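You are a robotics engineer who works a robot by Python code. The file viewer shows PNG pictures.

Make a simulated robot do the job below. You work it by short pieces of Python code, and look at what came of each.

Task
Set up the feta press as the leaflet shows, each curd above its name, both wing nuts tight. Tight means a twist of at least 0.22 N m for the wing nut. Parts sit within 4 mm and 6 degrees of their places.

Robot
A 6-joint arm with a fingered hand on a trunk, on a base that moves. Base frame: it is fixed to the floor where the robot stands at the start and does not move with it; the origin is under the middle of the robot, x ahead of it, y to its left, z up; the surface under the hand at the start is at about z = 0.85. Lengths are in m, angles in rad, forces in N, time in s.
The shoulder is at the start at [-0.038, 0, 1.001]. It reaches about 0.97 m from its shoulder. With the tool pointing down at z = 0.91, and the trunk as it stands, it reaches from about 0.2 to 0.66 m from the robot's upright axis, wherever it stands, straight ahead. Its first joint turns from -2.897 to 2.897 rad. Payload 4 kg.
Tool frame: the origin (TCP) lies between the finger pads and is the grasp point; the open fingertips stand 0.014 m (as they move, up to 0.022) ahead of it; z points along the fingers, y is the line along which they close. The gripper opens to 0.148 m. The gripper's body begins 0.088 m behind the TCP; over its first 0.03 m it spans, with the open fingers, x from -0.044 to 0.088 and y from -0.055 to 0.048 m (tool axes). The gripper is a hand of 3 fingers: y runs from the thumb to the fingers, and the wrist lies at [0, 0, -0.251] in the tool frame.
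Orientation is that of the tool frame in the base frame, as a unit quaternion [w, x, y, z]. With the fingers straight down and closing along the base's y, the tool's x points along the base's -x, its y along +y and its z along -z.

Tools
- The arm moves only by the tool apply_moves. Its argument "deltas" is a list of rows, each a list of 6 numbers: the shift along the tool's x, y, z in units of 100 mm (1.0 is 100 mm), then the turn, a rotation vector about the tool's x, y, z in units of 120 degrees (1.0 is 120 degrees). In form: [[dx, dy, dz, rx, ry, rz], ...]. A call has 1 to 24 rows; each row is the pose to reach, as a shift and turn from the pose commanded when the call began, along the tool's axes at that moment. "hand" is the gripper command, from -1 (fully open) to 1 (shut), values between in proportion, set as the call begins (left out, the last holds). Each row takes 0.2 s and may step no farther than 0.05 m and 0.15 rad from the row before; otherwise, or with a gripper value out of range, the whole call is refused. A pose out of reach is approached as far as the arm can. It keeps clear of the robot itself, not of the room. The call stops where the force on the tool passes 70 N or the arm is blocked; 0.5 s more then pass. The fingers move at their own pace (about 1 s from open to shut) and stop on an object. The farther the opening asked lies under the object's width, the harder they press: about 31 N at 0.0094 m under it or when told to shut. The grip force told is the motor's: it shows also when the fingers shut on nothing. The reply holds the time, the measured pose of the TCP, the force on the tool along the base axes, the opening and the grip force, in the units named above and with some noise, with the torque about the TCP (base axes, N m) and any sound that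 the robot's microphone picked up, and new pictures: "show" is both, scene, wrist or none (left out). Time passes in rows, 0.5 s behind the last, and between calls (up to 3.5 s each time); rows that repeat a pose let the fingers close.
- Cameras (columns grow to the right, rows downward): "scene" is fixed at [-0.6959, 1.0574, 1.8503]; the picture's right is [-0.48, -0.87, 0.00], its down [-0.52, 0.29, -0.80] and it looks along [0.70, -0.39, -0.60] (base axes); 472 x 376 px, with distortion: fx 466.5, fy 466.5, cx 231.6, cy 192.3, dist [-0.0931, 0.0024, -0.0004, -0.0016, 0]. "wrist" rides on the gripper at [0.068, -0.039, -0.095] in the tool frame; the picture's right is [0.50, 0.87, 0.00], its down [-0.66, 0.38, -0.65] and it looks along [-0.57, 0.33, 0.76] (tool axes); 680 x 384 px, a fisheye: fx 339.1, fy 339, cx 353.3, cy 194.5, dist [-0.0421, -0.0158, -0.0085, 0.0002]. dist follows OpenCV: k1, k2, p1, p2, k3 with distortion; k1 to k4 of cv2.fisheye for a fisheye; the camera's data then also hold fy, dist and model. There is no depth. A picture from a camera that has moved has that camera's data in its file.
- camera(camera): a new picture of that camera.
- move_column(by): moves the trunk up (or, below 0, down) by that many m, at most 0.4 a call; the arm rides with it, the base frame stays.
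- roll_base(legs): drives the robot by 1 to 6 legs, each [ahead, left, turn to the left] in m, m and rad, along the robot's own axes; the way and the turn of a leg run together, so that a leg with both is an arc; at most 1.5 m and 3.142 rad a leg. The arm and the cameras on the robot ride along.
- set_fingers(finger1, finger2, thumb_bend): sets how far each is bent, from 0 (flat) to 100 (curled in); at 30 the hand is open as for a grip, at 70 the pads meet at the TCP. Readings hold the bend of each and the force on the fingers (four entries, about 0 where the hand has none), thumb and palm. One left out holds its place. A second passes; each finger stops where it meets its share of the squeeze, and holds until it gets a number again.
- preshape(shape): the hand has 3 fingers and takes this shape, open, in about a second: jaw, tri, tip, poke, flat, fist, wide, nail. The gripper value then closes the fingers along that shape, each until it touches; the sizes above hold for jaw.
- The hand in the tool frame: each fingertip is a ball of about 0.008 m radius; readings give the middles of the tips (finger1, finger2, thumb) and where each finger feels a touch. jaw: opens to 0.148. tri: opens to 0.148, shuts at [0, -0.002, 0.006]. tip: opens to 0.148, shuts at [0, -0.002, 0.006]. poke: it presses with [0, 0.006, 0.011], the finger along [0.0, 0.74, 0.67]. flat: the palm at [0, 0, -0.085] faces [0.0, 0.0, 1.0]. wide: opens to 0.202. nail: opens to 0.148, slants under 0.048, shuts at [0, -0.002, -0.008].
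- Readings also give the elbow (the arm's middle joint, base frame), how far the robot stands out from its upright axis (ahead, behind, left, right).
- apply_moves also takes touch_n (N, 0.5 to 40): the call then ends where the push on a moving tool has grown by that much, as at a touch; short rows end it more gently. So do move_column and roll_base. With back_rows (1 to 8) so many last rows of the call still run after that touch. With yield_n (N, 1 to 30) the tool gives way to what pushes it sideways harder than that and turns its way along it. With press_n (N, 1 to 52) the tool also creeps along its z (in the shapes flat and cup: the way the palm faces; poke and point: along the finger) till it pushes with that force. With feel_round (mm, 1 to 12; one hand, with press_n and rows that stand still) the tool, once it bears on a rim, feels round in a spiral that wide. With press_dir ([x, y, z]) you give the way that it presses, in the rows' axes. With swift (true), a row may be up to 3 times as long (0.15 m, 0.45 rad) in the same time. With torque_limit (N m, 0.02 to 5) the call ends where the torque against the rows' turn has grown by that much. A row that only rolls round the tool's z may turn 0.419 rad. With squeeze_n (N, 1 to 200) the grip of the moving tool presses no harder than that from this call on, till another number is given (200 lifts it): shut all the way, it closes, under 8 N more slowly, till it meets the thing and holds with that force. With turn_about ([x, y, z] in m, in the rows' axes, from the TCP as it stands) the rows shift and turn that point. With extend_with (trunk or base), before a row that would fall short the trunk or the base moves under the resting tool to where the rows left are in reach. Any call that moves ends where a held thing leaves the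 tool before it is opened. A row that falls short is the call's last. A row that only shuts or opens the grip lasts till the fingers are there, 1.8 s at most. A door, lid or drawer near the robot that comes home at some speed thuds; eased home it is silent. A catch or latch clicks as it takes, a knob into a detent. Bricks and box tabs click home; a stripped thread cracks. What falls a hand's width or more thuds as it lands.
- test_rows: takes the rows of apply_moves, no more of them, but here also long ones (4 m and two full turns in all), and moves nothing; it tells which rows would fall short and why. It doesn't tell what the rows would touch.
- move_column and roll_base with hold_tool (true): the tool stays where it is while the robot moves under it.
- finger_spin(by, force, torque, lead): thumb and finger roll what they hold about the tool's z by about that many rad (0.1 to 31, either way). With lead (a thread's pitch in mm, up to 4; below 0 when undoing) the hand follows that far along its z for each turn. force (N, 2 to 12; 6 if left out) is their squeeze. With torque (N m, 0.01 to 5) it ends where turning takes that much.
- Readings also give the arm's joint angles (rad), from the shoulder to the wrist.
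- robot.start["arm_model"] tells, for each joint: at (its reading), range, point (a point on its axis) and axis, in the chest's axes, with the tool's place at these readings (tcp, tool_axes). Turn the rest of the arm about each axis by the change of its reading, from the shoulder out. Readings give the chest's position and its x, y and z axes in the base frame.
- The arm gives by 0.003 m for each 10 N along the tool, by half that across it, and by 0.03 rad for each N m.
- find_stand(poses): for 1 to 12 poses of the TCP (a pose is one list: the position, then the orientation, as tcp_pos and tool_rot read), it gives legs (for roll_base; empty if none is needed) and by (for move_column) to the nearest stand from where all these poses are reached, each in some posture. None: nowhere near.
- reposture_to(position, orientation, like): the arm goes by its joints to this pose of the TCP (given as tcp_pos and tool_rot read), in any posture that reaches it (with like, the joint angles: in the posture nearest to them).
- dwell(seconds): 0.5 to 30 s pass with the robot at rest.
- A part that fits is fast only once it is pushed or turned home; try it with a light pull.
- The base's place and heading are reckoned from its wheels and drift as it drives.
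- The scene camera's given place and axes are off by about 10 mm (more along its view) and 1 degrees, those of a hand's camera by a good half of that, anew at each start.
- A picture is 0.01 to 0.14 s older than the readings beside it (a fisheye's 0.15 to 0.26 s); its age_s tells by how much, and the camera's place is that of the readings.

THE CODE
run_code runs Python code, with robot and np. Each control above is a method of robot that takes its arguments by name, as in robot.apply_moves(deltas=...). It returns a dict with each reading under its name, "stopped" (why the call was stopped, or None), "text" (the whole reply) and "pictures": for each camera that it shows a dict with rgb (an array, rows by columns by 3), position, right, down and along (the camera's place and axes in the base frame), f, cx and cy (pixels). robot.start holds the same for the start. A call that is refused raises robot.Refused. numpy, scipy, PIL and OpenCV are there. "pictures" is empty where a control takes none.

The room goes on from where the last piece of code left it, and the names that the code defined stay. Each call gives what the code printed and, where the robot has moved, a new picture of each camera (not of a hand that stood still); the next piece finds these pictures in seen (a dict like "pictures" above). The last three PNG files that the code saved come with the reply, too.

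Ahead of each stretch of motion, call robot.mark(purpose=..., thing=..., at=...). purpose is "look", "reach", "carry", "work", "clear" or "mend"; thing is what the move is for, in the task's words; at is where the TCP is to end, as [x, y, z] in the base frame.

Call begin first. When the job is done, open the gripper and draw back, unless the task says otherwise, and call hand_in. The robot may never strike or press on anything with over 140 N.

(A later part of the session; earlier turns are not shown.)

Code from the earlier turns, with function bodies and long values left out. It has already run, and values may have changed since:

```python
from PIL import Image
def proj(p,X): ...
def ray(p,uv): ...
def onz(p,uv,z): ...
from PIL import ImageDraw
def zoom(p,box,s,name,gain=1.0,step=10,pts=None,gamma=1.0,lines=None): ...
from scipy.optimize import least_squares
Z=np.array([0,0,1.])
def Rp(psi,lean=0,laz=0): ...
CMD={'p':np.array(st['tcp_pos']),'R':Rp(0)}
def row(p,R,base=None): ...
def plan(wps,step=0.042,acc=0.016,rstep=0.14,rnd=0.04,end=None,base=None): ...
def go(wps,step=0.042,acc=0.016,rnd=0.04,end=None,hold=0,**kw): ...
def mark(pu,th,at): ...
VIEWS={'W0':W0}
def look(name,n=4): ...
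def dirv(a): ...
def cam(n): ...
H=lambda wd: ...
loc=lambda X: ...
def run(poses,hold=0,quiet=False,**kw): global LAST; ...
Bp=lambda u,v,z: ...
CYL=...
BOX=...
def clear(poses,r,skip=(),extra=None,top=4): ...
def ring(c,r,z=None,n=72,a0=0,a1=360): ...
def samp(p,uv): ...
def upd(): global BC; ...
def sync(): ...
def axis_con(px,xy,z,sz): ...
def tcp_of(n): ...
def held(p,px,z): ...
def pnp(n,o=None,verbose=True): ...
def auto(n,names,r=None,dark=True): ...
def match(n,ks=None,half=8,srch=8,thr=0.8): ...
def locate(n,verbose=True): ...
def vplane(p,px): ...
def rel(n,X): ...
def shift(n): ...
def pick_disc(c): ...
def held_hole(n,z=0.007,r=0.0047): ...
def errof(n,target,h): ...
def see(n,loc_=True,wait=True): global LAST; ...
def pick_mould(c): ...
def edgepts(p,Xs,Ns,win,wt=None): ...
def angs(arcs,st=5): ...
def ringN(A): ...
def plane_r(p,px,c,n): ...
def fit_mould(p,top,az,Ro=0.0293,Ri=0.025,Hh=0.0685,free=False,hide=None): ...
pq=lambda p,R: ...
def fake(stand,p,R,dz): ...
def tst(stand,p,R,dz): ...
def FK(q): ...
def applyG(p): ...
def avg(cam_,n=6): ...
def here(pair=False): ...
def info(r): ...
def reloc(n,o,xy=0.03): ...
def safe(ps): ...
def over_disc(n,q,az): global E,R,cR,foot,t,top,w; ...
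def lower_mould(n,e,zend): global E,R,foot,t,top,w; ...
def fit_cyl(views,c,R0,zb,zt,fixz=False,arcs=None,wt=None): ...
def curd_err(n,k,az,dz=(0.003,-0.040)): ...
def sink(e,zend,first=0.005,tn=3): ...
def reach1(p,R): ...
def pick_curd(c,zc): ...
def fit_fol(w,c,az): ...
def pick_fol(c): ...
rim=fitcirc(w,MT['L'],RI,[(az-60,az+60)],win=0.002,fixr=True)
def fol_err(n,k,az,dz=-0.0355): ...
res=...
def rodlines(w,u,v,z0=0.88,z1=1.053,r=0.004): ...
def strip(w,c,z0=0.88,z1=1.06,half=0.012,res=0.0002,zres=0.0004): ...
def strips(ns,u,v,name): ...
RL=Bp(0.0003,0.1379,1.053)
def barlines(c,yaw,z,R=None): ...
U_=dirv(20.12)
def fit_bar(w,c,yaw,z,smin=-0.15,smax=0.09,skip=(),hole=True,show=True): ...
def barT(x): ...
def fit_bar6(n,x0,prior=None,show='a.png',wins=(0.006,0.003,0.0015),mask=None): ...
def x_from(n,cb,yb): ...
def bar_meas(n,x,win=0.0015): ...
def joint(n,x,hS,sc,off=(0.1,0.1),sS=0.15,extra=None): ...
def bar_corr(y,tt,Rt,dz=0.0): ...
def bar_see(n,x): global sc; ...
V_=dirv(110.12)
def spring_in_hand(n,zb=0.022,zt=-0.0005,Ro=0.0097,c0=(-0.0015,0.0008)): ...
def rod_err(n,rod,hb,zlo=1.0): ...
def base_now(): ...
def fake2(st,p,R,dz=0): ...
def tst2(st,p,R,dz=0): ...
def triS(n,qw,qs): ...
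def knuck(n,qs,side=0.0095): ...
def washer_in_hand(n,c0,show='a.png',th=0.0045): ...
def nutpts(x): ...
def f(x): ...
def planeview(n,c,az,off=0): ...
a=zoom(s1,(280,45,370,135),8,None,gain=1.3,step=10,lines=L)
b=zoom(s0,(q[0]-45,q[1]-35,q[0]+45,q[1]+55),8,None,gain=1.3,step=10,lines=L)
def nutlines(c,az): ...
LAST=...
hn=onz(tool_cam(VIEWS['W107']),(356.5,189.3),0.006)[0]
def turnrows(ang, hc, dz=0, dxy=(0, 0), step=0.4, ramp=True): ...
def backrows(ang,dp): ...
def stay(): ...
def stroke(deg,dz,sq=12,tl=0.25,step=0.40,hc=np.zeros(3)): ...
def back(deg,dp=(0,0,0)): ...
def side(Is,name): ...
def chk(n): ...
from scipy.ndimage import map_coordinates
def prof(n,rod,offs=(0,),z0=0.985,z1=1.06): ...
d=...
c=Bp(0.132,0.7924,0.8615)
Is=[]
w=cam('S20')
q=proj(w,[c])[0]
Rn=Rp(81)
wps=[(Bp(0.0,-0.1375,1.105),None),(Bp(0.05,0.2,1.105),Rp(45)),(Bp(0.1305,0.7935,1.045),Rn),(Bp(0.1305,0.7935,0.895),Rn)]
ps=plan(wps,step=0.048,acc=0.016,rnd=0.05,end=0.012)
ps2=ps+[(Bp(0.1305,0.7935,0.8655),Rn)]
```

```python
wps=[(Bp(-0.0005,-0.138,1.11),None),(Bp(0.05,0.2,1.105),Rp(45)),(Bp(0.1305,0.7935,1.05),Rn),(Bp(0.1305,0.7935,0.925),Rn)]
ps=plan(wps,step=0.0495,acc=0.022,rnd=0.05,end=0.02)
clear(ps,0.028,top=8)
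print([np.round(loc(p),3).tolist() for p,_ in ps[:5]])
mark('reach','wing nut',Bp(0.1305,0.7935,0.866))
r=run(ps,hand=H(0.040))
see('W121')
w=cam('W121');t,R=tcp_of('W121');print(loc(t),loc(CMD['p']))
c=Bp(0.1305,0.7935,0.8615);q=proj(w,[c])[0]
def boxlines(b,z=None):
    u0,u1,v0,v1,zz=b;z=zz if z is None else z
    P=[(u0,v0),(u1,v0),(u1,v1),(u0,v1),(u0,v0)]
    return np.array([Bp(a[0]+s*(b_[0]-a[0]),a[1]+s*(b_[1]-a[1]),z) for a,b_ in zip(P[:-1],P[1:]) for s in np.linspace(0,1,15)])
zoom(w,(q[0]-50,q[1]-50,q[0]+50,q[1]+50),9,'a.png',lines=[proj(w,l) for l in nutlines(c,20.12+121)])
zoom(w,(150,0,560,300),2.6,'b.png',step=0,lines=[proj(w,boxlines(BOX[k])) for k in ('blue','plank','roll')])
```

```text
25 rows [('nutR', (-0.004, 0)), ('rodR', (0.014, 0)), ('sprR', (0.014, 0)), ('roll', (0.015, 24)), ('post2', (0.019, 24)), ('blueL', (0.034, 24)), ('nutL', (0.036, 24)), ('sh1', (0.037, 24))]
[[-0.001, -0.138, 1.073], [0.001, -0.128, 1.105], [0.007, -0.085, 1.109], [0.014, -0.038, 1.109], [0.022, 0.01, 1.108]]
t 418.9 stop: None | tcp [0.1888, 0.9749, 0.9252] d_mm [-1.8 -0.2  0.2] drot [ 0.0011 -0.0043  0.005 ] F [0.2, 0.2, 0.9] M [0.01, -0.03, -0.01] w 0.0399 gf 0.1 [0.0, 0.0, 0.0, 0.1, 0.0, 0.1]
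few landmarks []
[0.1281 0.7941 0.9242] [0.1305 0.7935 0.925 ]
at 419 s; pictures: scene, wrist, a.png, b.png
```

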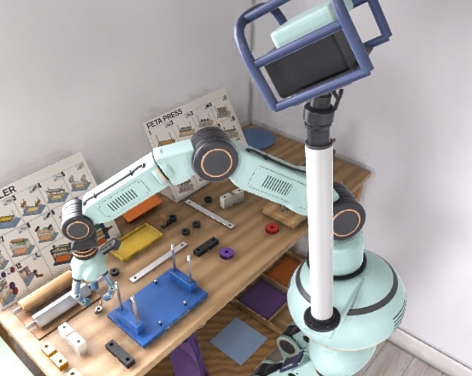

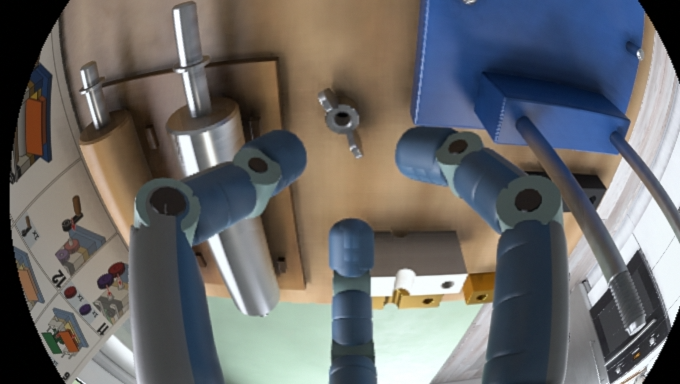

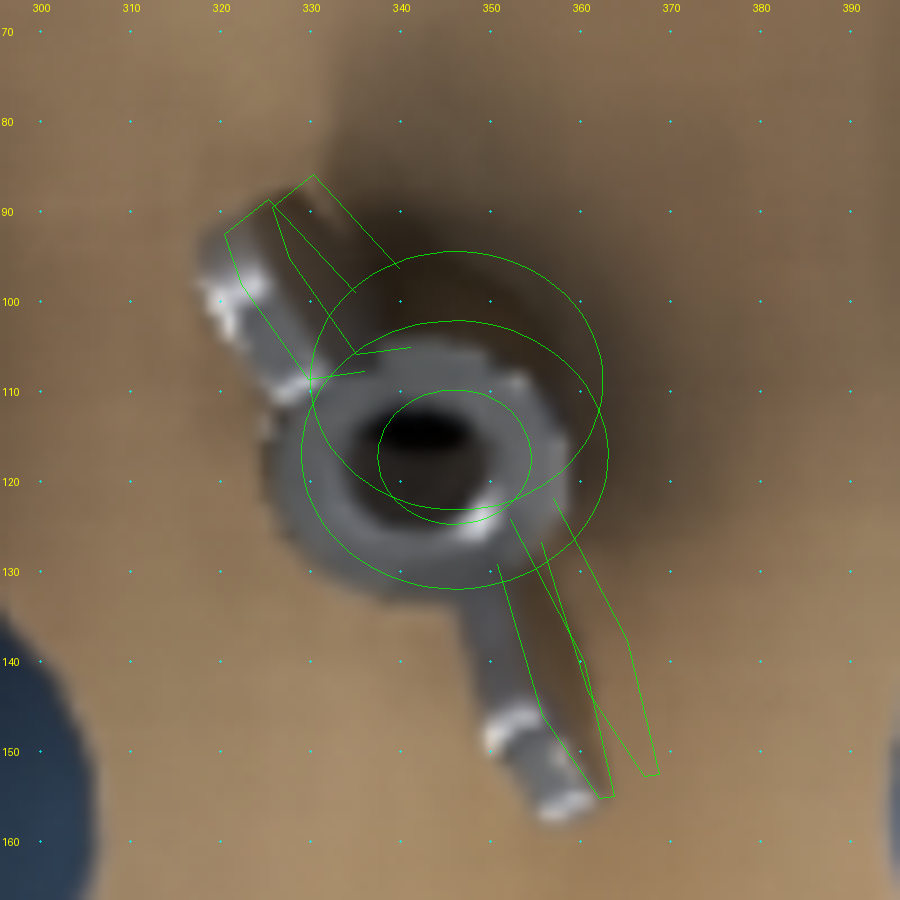

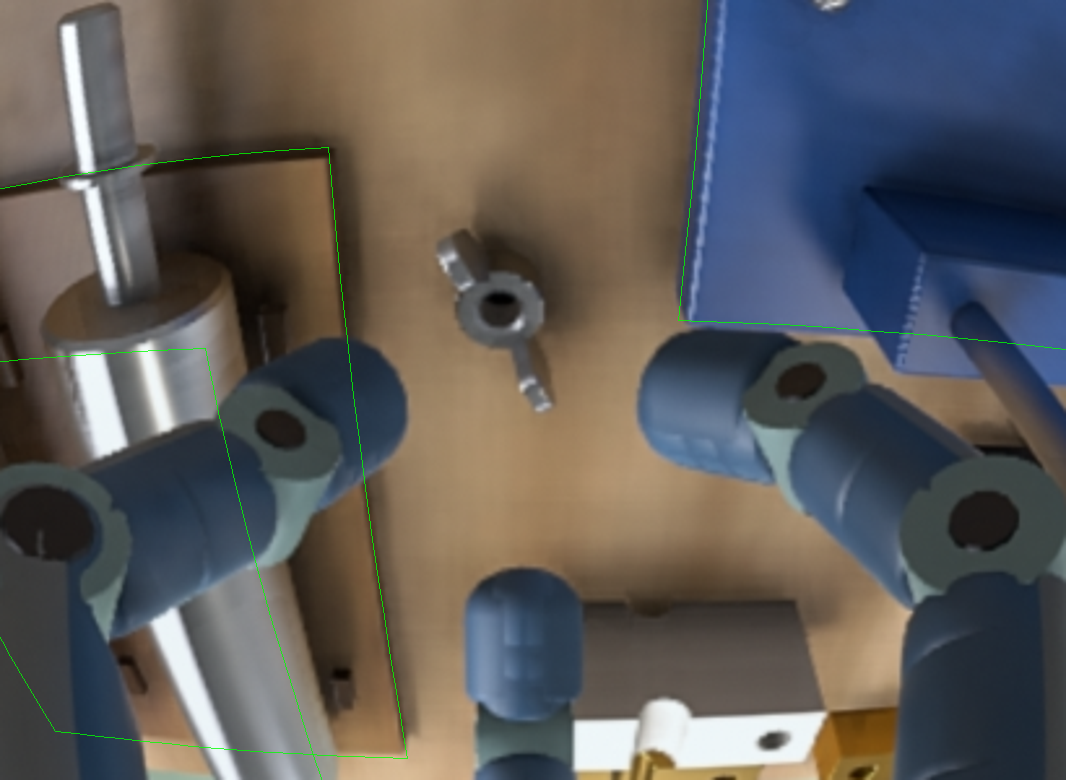

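```python
w=cam('W121')
cN=onz(w,(341.7,118.7),0.8615);print('nut',loc(cN))
a=onz(w,(322.5,98.0),0.8713);b=onz(w,(356.5,153.5),0.8713);d=loc(b)-loc(a);print('wing az',np.degrees(np.arctan2(d[1],d[0])),np.linalg.norm(d),loc((a+b)/2))
f=lambda x,y:(150+x/2.6-0.5,y/2.6-0.5)
rim=[f(215,262),f(170,254),f(234,290),f(44,325),f(90,352),f(150,343),f(200,322),f(70,287)]
sil=[f(247,372),f(294,585),f(325,725),f(75,440),f(152,632),f(205,745)]
from scipy.optimize import least_squares
C=loc(w['position']);rays=lambda qs:np.array([loc(w['position']+np.ravel(ray(w,q)))-C for q in qs])
Dr,Ds=rays(rim),rays(sil)
def res(x,zb):
    u,v,Rr,yaw=x;ax=np.array([np.sin(yaw),np.cos(yaw),0]);c=np.array([u,v,zb+Rr])
    P=C+Dr*(((c-C)@ax)/(Dr@ax))[:,None]
    n=np.cross(Ds,ax);n/=np.linalg.norm(n,axis=1)[:,None]
    return np.r_[np.linalg.norm(P-c,axis=1)-Rr,np.abs(n@(c-C))-Rr]*1e3
for zb in (0.855,0.858,0.862):
    s=least_squares(res,[0.197,0.78,0.02,0],args=(zb,));print(zb,s.x,np.abs(s.fun).max())
print('chock',loc(onz(w,f(272,305),0.857)),loc(onz(w,f(272,335),0.866)),'plank',loc(onz(w,f(330,156),0.856)),'blue',loc(onz(w,f(682,321),0.863)))
```

```text
nut [[0.1328 0.7943 0.8615]]
Traceback (most recent call last):
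  File "code186", line 3, in <module>
    a=onz(w,(322.5,98.0),0.8713);b=onz(w,(356.5,153.5),0.8713);d=loc(b)-loc(a);print('wing az',np.degrees(np.arctan2(d[1],d[0])),np.linalg.norm(d),loc((a+b)/2))
                                                                                                                     ~^^^
IndexError: index 1 is out of bounds for axis 0 with size 1
at 419 s; pictures: none, as the robot has not moved
```

```python
oz=lambda w,q,z:np.ravel(onz(w,q,z))
cN=oz(w,(341.7,118.7),0.8615)
a=oz(w,(322.5,98.0),0.8713);b=oz(w,(356.5,153.5),0.8713);d=loc(b)-loc(a);print('wing az',np.degrees(np.arctan2(d[1],d[0])),np.linalg.norm(d),loc((a+b)/2))
f=lambda x,y:(150+x/2.6-0.5,y/2.6-0.5)
rim=[f(215,262),f(170,254),f(234,290),f(44,325),f(90,352),f(150,343),f(200,322),f(70,287)]
sil=[f(247,372),f(294,585),f(325,725),f(75,440),f(152,632),f(205,745)]
from scipy.optimize import least_squares
C_=loc(w['position']);rays=lambda qs:np.array([loc(w['position']+np.ravel(ray(w,q)))-C_ for q in qs])
Dr,Ds=rays(rim),rays(sil)
def res_(x,zb):
    u,v,Rr,yaw=x;ax=np.array([np.sin(yaw),np.cos(yaw),0]);c=np.array([u,v,zb+Rr])
    P=C_+Dr*(((c-C_)@ax)/(Dr@ax))[:,None]
    n=np.cross(Ds,ax);n/=np.linalg.norm(n,axis=1)[:,None]
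    return np.r_[np.linalg.norm(P-c,axis=1)-Rr,np.abs(n@(c-C_))-Rr]*1e3
for zb in (0.855,0.858,0.862):
    s=least_squares(res_,[0.197,0.78,0.02,0],args=(zb,));print(zb,s.x,np.abs(s.fun).max())
print('chock',loc(oz(w,f(272,305),0.857)),loc(oz(w,f(272,335),0.866)),'plank',loc(oz(w,f(330,156),0.856)),'blue',loc(oz(w,f(682,321),0.863)))
```

```text
wing az 117.63716644996882 0.03569540722671087 [0.1332 0.7937 0.8713]
0.855 [0.2027 0.7821 0.0198 0.0083] 1.79106308850234
0.858 [0.2013 0.7808 0.0194 0.0083] 1.7579971738338196
0.862 [0.1995 0.7791 0.0189 0.0083] 1.7139063374308205
chock [0.1807 0.7945 0.857 ] [0.1788 0.7967 0.866 ] plank [0.1654 0.7624 0.856 ] blue [0.0962 0.7952 0.863 ]
at 419 s; pictures: none, as the robot has not moved
```

```python
BOX['roll']=(0.182,0.295,0.780,0.94,0.899)
shift('W121')
Rn=Rp(78.5);cN=Bp(0.133,0.7941,0.8615)
ps=plan([(Bp(0.133,0.7941,0.905),Rn),(Bp(0.133,0.7941,0.889),Rn)],step=0.015,acc=0.008,rnd=0.008,end=0.005)
clear(ps+[(Bp(0.133,0.7941,0.8655),Rn)],0.025,skip=('nutL',))
r=run(ps,hand=H(0.034),touch_n=4)
see('W122',loc_=False)
w=cam('W122');t,R=tcp_of('W122');print(loc(t),loc(CMD['p']),LAST['fingertips'])
q=proj(w,[cN])[0]
zoom(w,(q[0]-50,q[1]-50,q[0]+50,q[1]+50),9,'a.png',lines=[proj(w,l) for l in nutlines(cN,20.12+118.5)])
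```

```text
5 rows [('blue', (0.002, 4)), ('plank', (0.002, 4)), ('roll', (0.003, 4)), ('sh1', (0.01, 4))]
t 421.2 stop: None | tcp [0.1943, 0.9749, 0.8887] d_mm [ 1.6 -1.7 -0.3] drot [ 0.0025 -0.0031  0.0089] F [-0.6, -0.2, -0.4] M [0.02, 0.0, 0.0] w 0.0333 gf 0.1 [0.0, 0.0, 0.0, 0.0, 0.1, 0.0]
[0.1344 0.7936 0.8897] [0.133  0.7941 0.889 ] [[0.0216, 0.0121, 0.0064], [-0.0214, 0.0116, 0.0061], [0.0, -0.0252, 0.0057]]
at 422 s; pictures: scene, wrist, a.png
```

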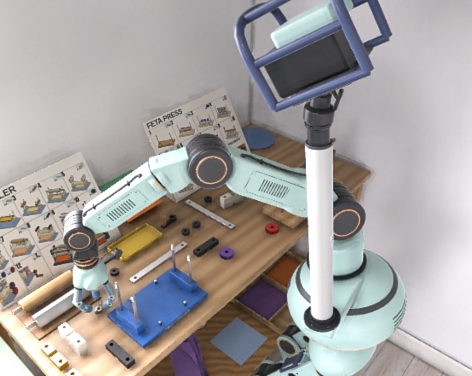

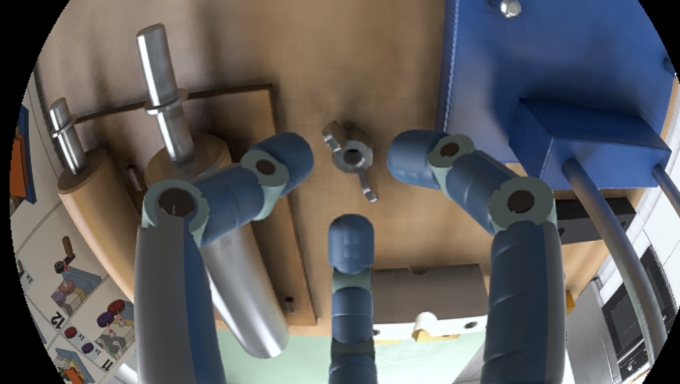

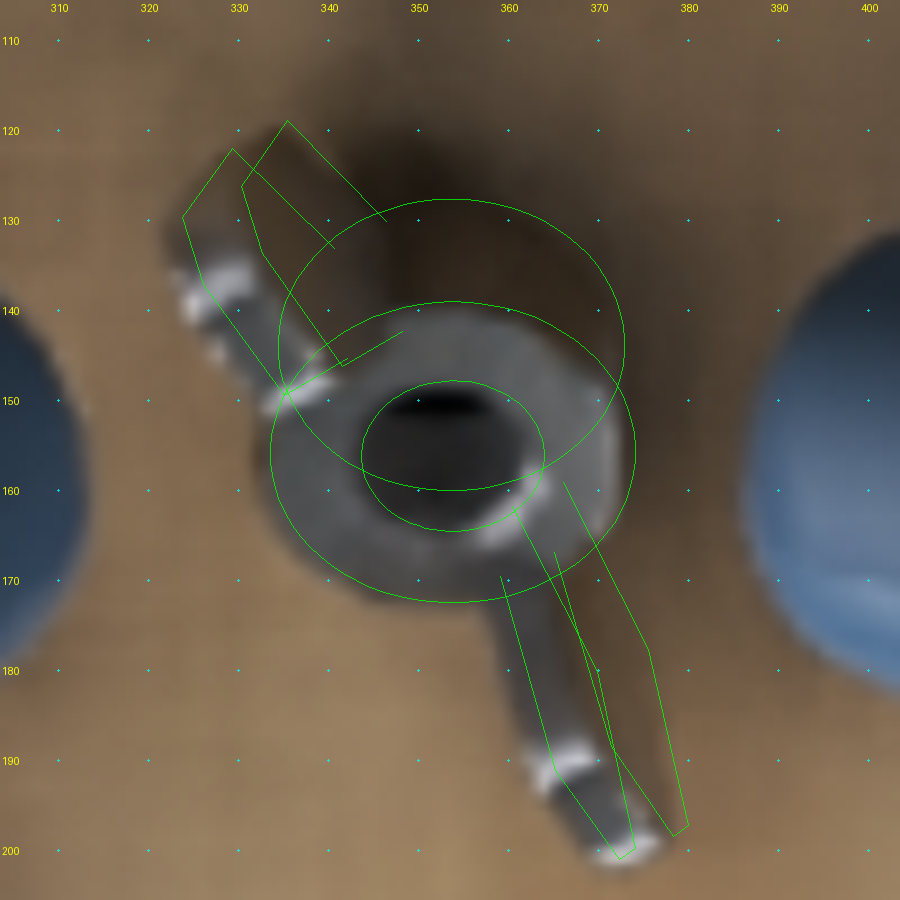

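```python
p0=CMD['p']+(-0.0007*U_+0.0005*V_)
r=go([([p0[0],p0[1],0.872],None),([p0[0],p0[1],0.861],None)],step=0.005,acc=0.005,touch_n=3,rnd=0.001)
z=here()[0][2];print(z)
if r['stopped'] and z<0.869:
    r=run([(CMD['p']+0.0007*Z,CMD['R'])],hold=4,hand=1,squeeze_n=8)
    print(r['fingertips'])
see('W123',loc_=False,wait=False)
w=cam('W123');t,R=tcp_of('W123');print(loc(t),loc(CMD['p']))
zoom(w,(300,130,420,250),7,'a.png',lines=[proj(w,l) for l in nutlines(t+R@hn,20.12+118.5)])
```

```text
t 423.5 stop: stopped in row 6: the force on the tool changed by as much as was asked; the commanded pose now lies on the row's line, as far along as the tool got | tcp [0.1925, 0.9758, 0.8671] d_mm [ 0.6 -1.  -1.8] drot [ 0.0013 -0.0015  0.0089] F [2.0, 0.4, 1.0] M [-0.02, 0.02, 0.01] w 0.0333 gf 0.0 [1.5, 0.0, 0.0, 0.1, 0.0, 0.1]
    ['touch: [[0.0337, 0.0242, -0.0006], -, -]']
0.8688680947204965
t 425.1 stop: None | tcp [0.1914, 0.975, 0.8684] d_mm [-0.5 -1.8 -1.2] drot [ 0.0025 -0.0031  0.0089] F [-0.6, 0.0, 0.2] M [0.0, -0.01, -0.03] w 0.0132 gf 6.3 [6.1, 4.7, 0.0, 0.0, 5.6, 0.0]
    ['mean force: [0.0, 0.06, 0.42]', 'touch: [[0.0095, 0.0064, 0.0057], [-0.0074, 0.005, 0.0047], [0.0016, -0.0068, 0.0054]]']
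[[0.0136, 0.009, 0.0062], [-0.0134, 0.0063, 0.0047], [0.0007, -0.013, 0.0065]]
[0.1323 0.7943 0.868 ] [0.1323 0.7946 0.8696]
at 425 s; pictures: scene, wrist, a.png
```

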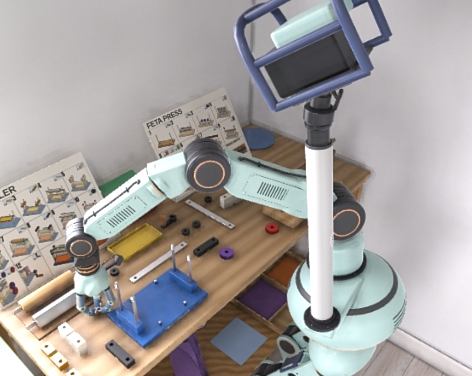

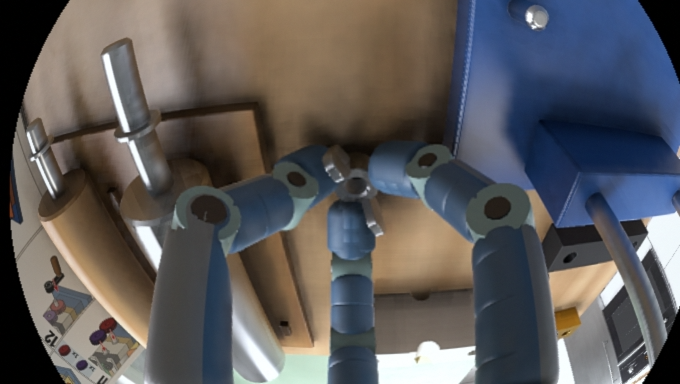

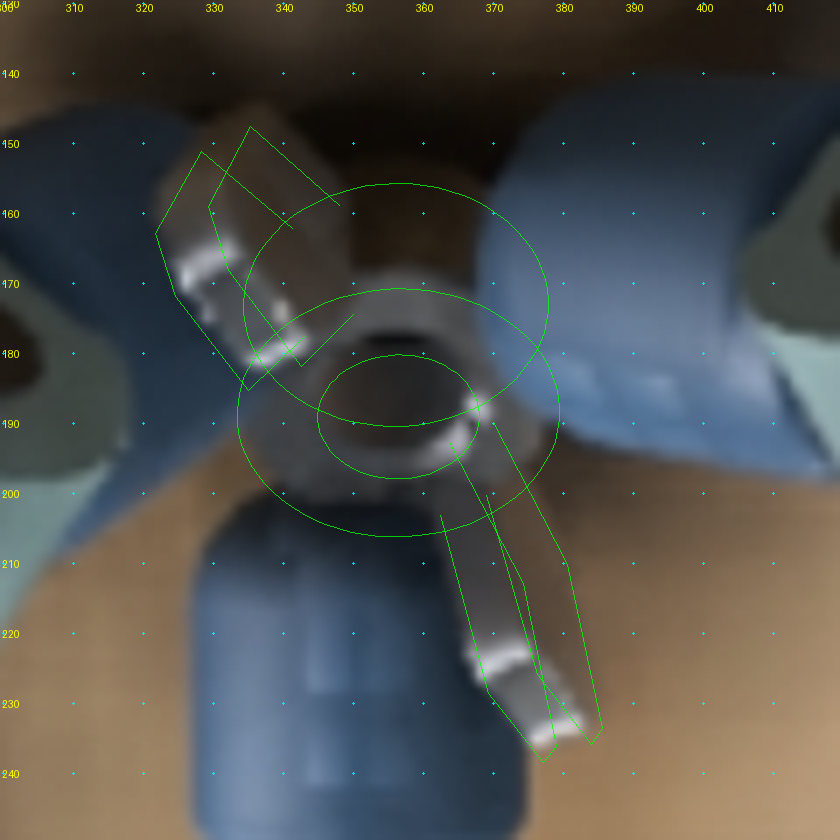

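```python
p0=CMD['p'].copy()
r=run([(p0-0.001*Z,CMD['R']),(p0-0.0022*Z,CMD['R'])],hand=1,squeeze_n=2)
r=run(stay(),hold=1,hand=1,squeeze_n=8)
see('W124',loc_=False,wait=False)
w=cam('W124');t,R=tcp_of('W124');print(loc(t),loc(CMD['p']),r['fingertips'])
zoom(w,(300,130,420,250),7,'a.png',lines=[proj(w,l) for l in nutlines(t+R@hn,20.12+118.5)])
```

```text
t 426.0 stop: None | tcp [0.1913, 0.9757, 0.8671] d_mm [-0.6 -1.1 -0.3] drot [ 0.0013 -0.0015  0.0089] F [-0.9, 0.6, 2.9] M [-0.03, 0.02, 0.02] w 0.0121 gf 2.4 [4.0, 3.2, 0.1, 0.1, 3.4, 0.0]
    ['touch: [[0.0083, 0.0048, 0.0063], [-0.0066, 0.0043, 0.0062], [0.0009, -0.0078, 0.0064]]']
t 426.8 stop: None | tcp [0.1915, 0.9755, 0.8667] d_mm [-0.4 -1.3 -0.7] drot [ 0.0025 -0.0031  0.0089] F [0.4, 0.5, 1.8] M [-0.01, 0.0, -0.02] w 0.0121 gf 8.0 [9.1, 7.4, 0.0, 0.0, 8.3, 0.0]
    ['mean force: [-0.52, 0.76, 2.34]', 'touch: [[0.0091, 0.0054, 0.0061], [-0.0061, 0.005, 0.0046], [0.0004, -0.0069, 0.0057]]']
[0.1331 0.7936 0.8679] [0.1323 0.7946 0.8674] [[0.0127, 0.0077, 0.0067], [-0.0132, 0.0065, 0.0051], [0.0007, -0.013, 0.0065]]
at 427 s; pictures: scene, wrist, a.png
```

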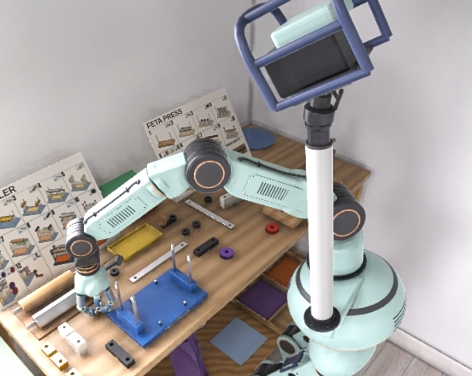

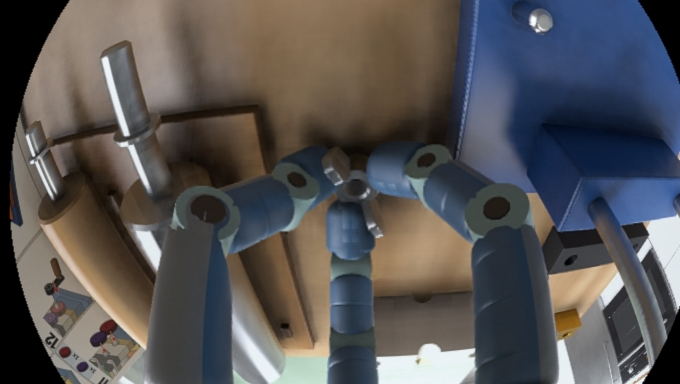

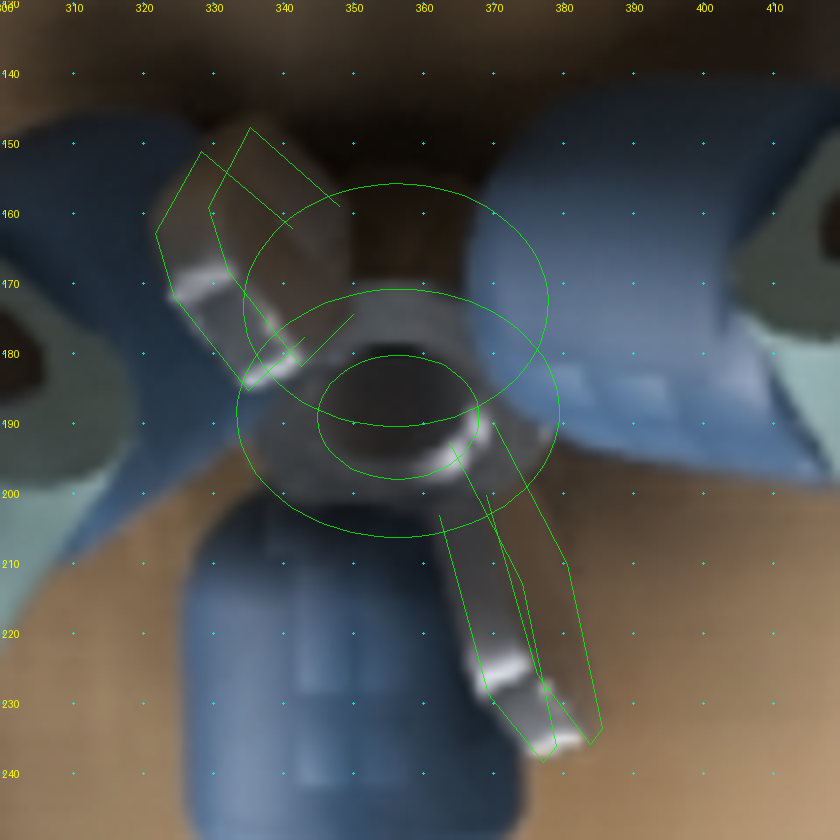

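```python
hn2=np.array([0.0006,0.0021,0.0068])
R2=Rp(58);tgt=RL+Z*0.028;tgt=tgt-R2@np.array([hn2[0],hn2[1],0])
p0=CMD['p'].copy()
wps=[([p0[0],p0[1],1.06],None),(Bp(0.01,0.20,1.115),R2),([tgt[0],tgt[1],1.112],R2),(tgt,R2)]
ps=plan(wps,step=0.0495,acc=0.014,rnd=0.045,end=0.009)
ex=np.array([[0,0,0.012,0.009]]+[np.r_[dirv(a)*0.016+Z*0.003,0.007] for a in (120,300)])
clear(ps,0.0145,skip=('nutL',),extra=ex,top=7)
print([np.round(loc(p),3).tolist() for p,_ in ps])
```

```text
22 rows [('rodL', (0.006, 21)), ('roll', (0.007, 0)), ('blue', (0.011, 0)), ('plank', (0.012, 0)), ('sh1', (0.017, 0)), ('blueL', (0.018, 0)), ('post2', (0.022, 0))]
[[0.132, 0.795, 0.881], [0.132, 0.795, 0.909], [0.132, 0.795, 0.95], [0.132, 0.795, 0.999], [0.131, 0.789, 1.042], [0.125, 0.759, 1.063], [0.115, 0.712, 1.068], [0.106, 0.664, 1.072], [0.096, 0.617, 1.076], [0.086, 0.569, 1.081], [0.076, 0.522, 1.085], [0.066, 0.474, 1.09], [0.057, 0.427, 1.094], [0.047, 0.379, 1.098], [0.037, 0.332, 1.103], [0.027, 0.284, 1.107], [0.018, 0.237, 1.112], [0.01, 0.194, 1.114], [0.005, 0.159, 1.113], [0.002, 0.139, 1.106], [0.002, 0.137, 1.09], [0.002, 0.137, 1.081]]
at 427 s; pictures: none, as the robot has not moved
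```

```python
mark('carry','wing nut',[tgt[0],tgt[1],1.057])
r=run(ps)
see('W125')
w=cam('W125');t,R=tcp_of('W125');c=t+R@hn2
print(loc(t),loc(c),loc(CMD['p']))
e=rod_err('W125',RL,hn2+0.011*Z)
L=[proj(w,l) for l in nutlines(c,20.12+58+130+90)]+rodlines(w,0.0003,0.1379,1.0)+[proj(w,ring(RL,0.013,1.038)),proj(w,ring(RL,0.009,1.0015))]
zoom(w,(300,80,420,250),6,'a.png',lines=L)
zoom(w,(300,80,420,250),6,'b.png',step=0)
```

```text
t 431.6 stop: None | tcp [0.2972, 0.3129, 1.0782] d_mm [ 1.3 -1.3 -2.8] drot [-0.0017 -0.001   0.0036] F [0.0, 0.7, -0.2] M [0.01, -0.03, -0.01] w 0.0118 gf 7.4 [7.9, 6.7, 0.0, 0.0, 7.3, 0.0]
    ['touch: [[0.01, 0.0062, 0.0053], [-0.0063, 0.0063, 0.0057], [0.0008, -0.0068, 0.0064]]']
pnp [-0.0012  0.      0.0001  0.0003  0.0034  0.0036] sd [0.001  0.0005 0.0007] {'wbR': (-0.0, -0.3), 'bBL': (-0.1, 0.4), 'gR': (-0.7, 0.2), 'gP': (0.4, -0.0), 'bk2': (-0.1, 0.0), 'n1': (0.6, 0.1), 'n2': (0.5, 0.1), 'crank': (-0.8, -0.3), 'bFL': (0.7, -0.2)}
[0.0038 0.1343 1.0794] [0.0021 0.1356 1.0726] [0.0021 0.1366 1.081 ]
edges mm [(np.float64(-6.0), 3.9), (np.float64(-4.6), 7.6), (np.float64(3.4), 9.6), (np.float64(4.4), 4.0), (np.float64(11.6), 2.9)] nn [-0.9997 -0.0257  0.    ]
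err mm [-2.41  1.6  -8.65]
at 432 s; pictures: scene, wrist, a.png, b.png
```

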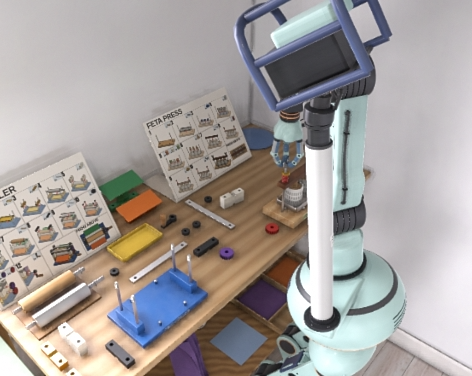

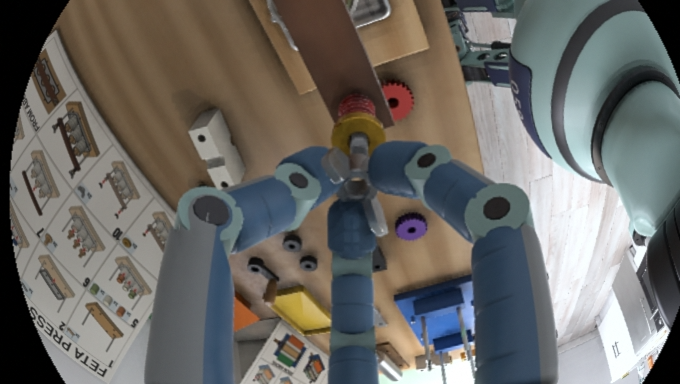

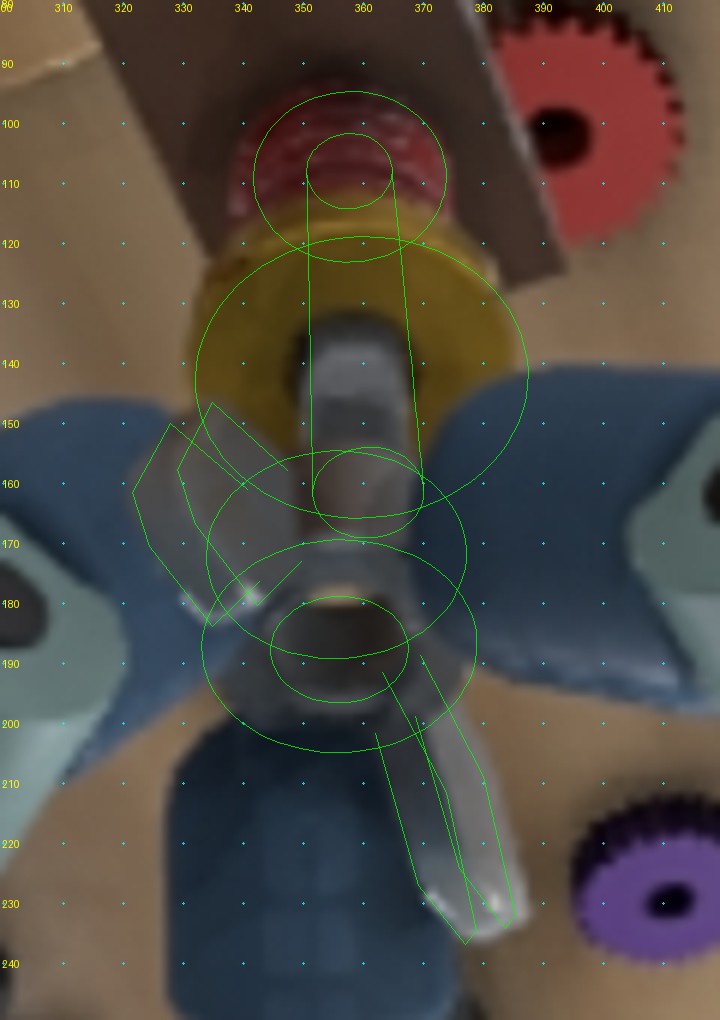

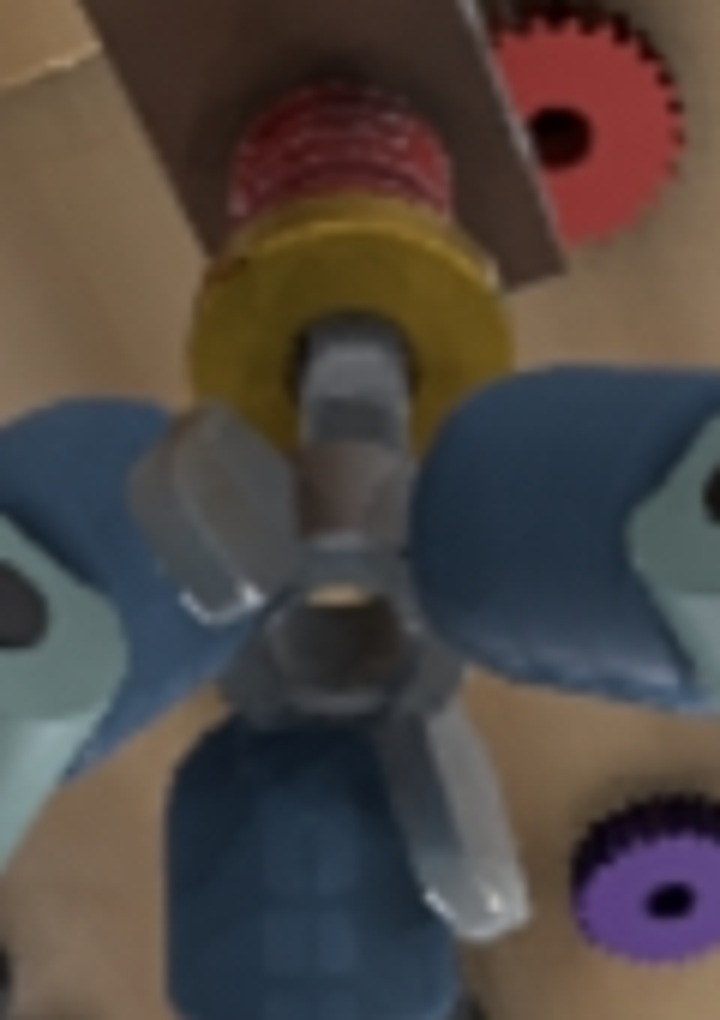

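```python
p0=CMD['p']+np.array([-0.0016,0.001,0])
r=go([([p0[0],p0[1],p0[2]-0.004],None),([p0[0],p0[1],1.056],None)],step=0.003,acc=0.003,touch_n=2,rnd=0.001)
see('W126')
print(LAST['mean force'])
w=cam('W126');t,R=tcp_of('W126');c=t+R@hn2
print(loc(t),loc(c),loc(CMD['p']))
L=[proj(w,l) for l in nutlines(c,20.12+58+130+90)]+rodlines(w,0.0003,0.1379,1.0)+[proj(w,ring(RL,0.013,1.038)),proj(w,ring(RL,0.009,1.0015))]
side([zoom(w,(310,100,410,250),6,None,lines=L),zoom(w,(310,100,410,250),6,None,step=0)],'a.png')
```

```text
t 434.5 stop: stopped in row 9: the force on the tool changed by as much as was asked; the commanded pose now lies on the row's line, as far along as the tool got | tcp [0.2952, 0.3138, 1.0589] d_mm [ 0.9 -1.4  0.8] drot [-0.0027  0.0008  0.0036] F [1.4, -0.8, -0.4] M [-0.01, 0.01, -0.01] w 0.0124 gf 7.8 [8.0, 6.5, 0.1, 0.1, 8.4, 0.1]
    ['touch: [[0.0093, 0.0051, 0.0053], [-0.0064, 0.0049, 0.0047], [0.0012, -0.0081, 0.0062]]']
pnp [-0.0017 -0.0004  0.0004 -0.0002  0.0021  0.0007] sd [0.0007 0.0004 0.0006] {'wbR': (-0.2, -0.2), 'bBL': (0.2, 0.4), 'gR': (-0.2, 0.1), 'gP': (0.3, -0.0), 'n1': (0.2, 0.2), 'n2': (0.3, 0.0), 'crank': (-0.9, -0.3), 'bFL': (0.5, -0.1)}
[1.42, -1.43, -0.9]
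[0.0021 0.136  1.0585] [0.0003 0.1372 1.0518] [0.0009 0.1381 1.0581]
at 435 s; pictures: scene, wrist, a.png
```

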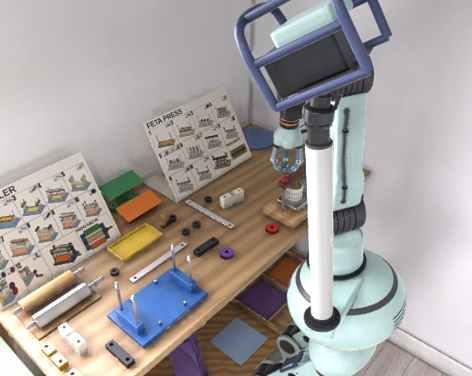

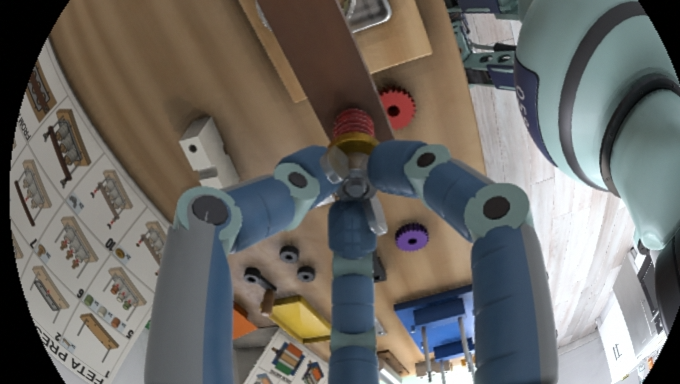

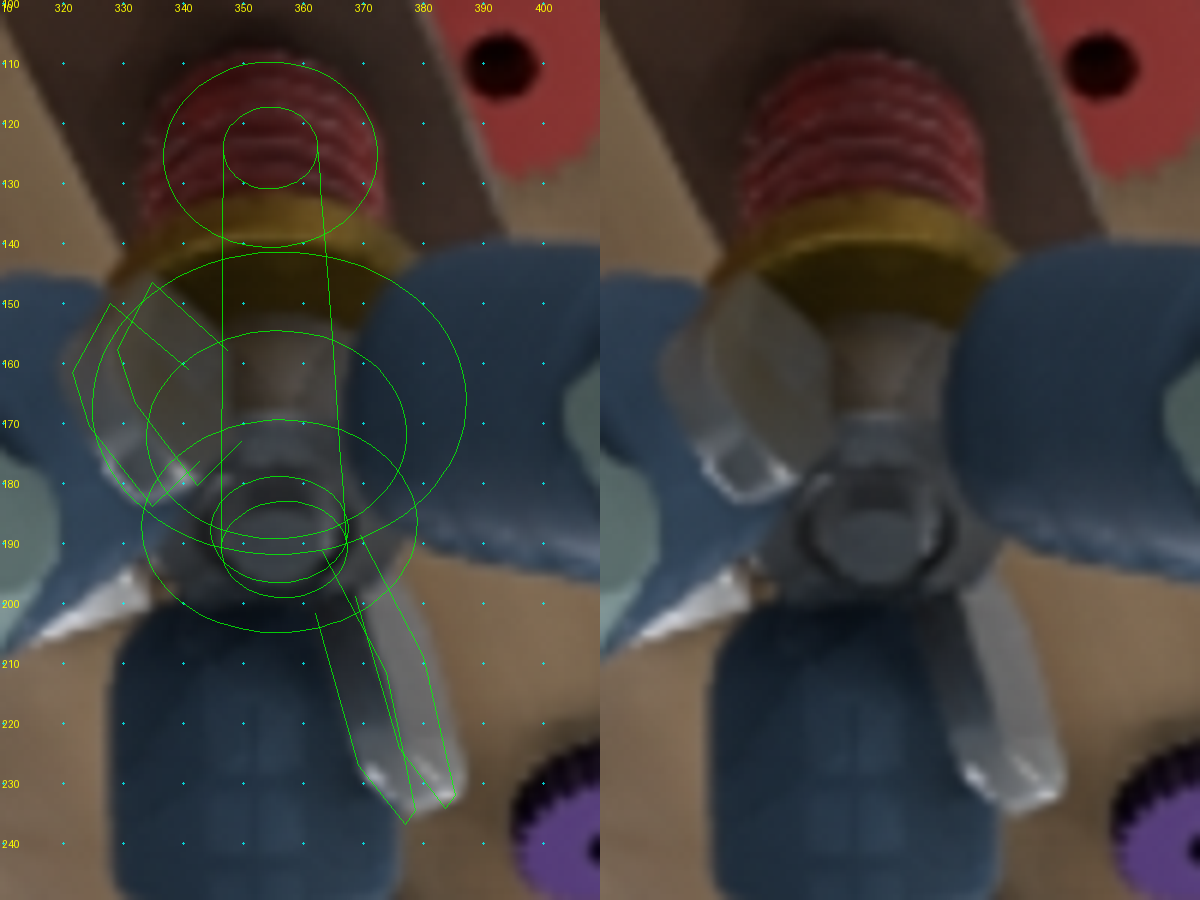

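```python
ps=turnrows(np.radians(320),hn2,dxy=(0.0005,-0.0005))
mark('work','wing nut',ps[-1][0])
r=run(ps,press_n=1.5,torque_limit=0.2)
print(r['joint angles'],r['fingertips'])
see('W127',wait=False)
w=cam('W127');t,R=tcp_of('W127');c=t+R@hn2
print(loc(t),loc(c),loc(CMD['p']))
L=[proj(w,l) for l in nutlines(c,20.12+58+130+90-320)]+rodlines(w,0.0003,0.1379,1.0)+[proj(w,ring(RL,0.013,1.038)),proj(w,ring(RL,0.009,1.0015))]
side([zoom(w,(310,100,410,250),6,None,lines=L),zoom(w,(310,100,410,250),6,None,step=0)],'a.png')
```

```text
t 438.5 stop: None | tcp [0.2962, 0.315, 1.0563] d_mm [-2.2 -0.2 -1.1] drot [ 0.0015 -0.0013  0.0041] F [0.1, -0.6, -0.8] M [-0.02, 0.01, 0.08] w 0.0122 gf 8.4 [9.3, 6.2, 0.1, 0.1, 7.4, 0.1]
    ['touch: [[0.0088, 0.0054, 0.0059], [-0.0064, 0.0073, 0.0051], [0.0018, -0.0082, 0.0057]]']
[0.721, -0.197, 0.0, 2.3, 0.122, 0.932, 2.705] [[0.0141, 0.0083, 0.0053], [-0.0119, 0.0078, 0.0051], [-0.0002, -0.0112, 0.0064]]
pnp [-0.0015  0.0004 -0.0003 -0.001   0.0024  0.0154] sd [0.0007 0.0005 0.0006] {'wbR': (-0.0, -0.5), 'bBL': (-0.6, 0.3), 'gP': (-0.1, -0.2), 's1a': (0.2, 0.1), 's1b': (0.1, 0.2), 'n1': (0.0, 0.0), 'n2': (0.1, 0.2), 'n3': (0.2, -0.2), 'wbL': (-0.1, 0.6), 'crank': (0.0, -0.5), 'bFL': (0.1, 0.0)}
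[0.0034 0.1376 1.0571] [0.0013 0.1375 1.0503] [0.0048 0.1368 1.0574]
at 439 s; pictures: scene, wrist, a.png
```

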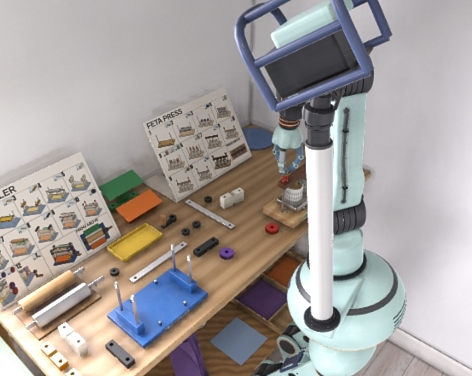

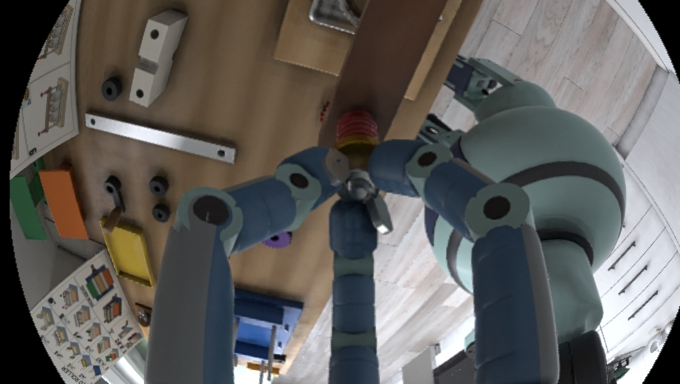

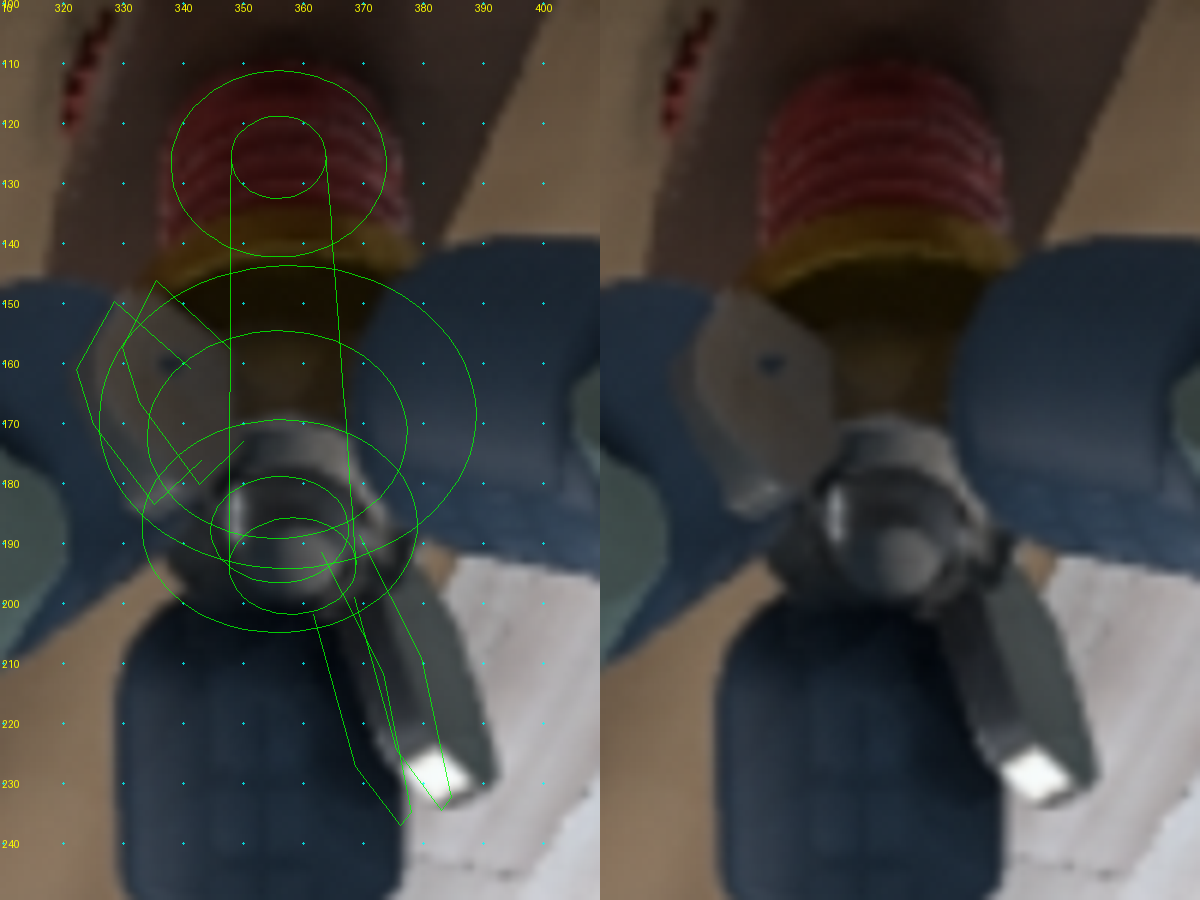

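```python
back(309,-0.0025*U_+0.0002*V_-0.002*Z)
see('W128');w=cam('W128');t,R=tcp_of('W128');print(loc(t),'rod in tool',R.T@(RL-t))
I1=zoom(w,(290,110,420,250),4,None,step=10,lines=[proj(w,ring(RL,0.013,1.038)),proj(w,ring(RL,0.004,1.053))])
r=stroke(309,-0.001,tl=0.15)
look('W129');I2=zoom(cam('W129'),(290,110,420,250),4,None,step=10)
side([I1,I2],'a.png')
```

```text
t 443.2 stop: None | tcp [0.2938, 0.3146, 1.0543] d_mm [-2.2  0.  -1.1] drot [0.001  0.0026 0.0059] F [-0.3, -0.4, -0.2] M [0.02, 0.01, 0.01] w 0.0516 gf 0.0 [0.1, 0.0, 0.0, 0.1, 0.0, 0.0]
pnp [-0.0004 -0.0009  0.0005  0.0004  0.0035  0.0003] sd [0.0006 0.0005 0.0007] {'gR': (-0.2, 0.1), 'gP': (-0.1, 0.2), 'bk1': (0.1, -0.1), 'bk2': (0.3, -0.3), 's1b': (0.1, -0.0), 's2a': (0.5, 0.3), 'n2': (0.6, 0.8), 'n3': (-0.9, -0.9), 'wbL': (-0.1, -0.0), 'crank': (-0.8, -0.4), 'bFL': (0.2, 0.0)}
[0.     0.1375 1.0547] rod in tool [-0.0004  0.0002  0.0017]
t 449.0 stop: None | tcp [0.2936, 0.3131, 1.053] d_mm [-2.4 -1.5 -1.4] drot [-0.0028 -0.0002 -0.0016] F [-0.2, -3.4, -0.2] M [0.02, 0.02, 0.06] w 0.0235 gf 12.3 [6.9, 12.2, 0.0, 0.0, 7.4, 0.0]
    ['touch: [[0.0108, 0.0116, 0.0033], [-0.0067, 0.0039, 0.0065], [-0.0034, -0.0121, 0.0047]]']
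tips [[0.0168, 0.0094, 0.0023], [-0.011, 0.0073, 0.0047], [0.0, -0.0155, 0.004]] q7 2.712
at 449 s; pictures: scene, wrist, a.png
```

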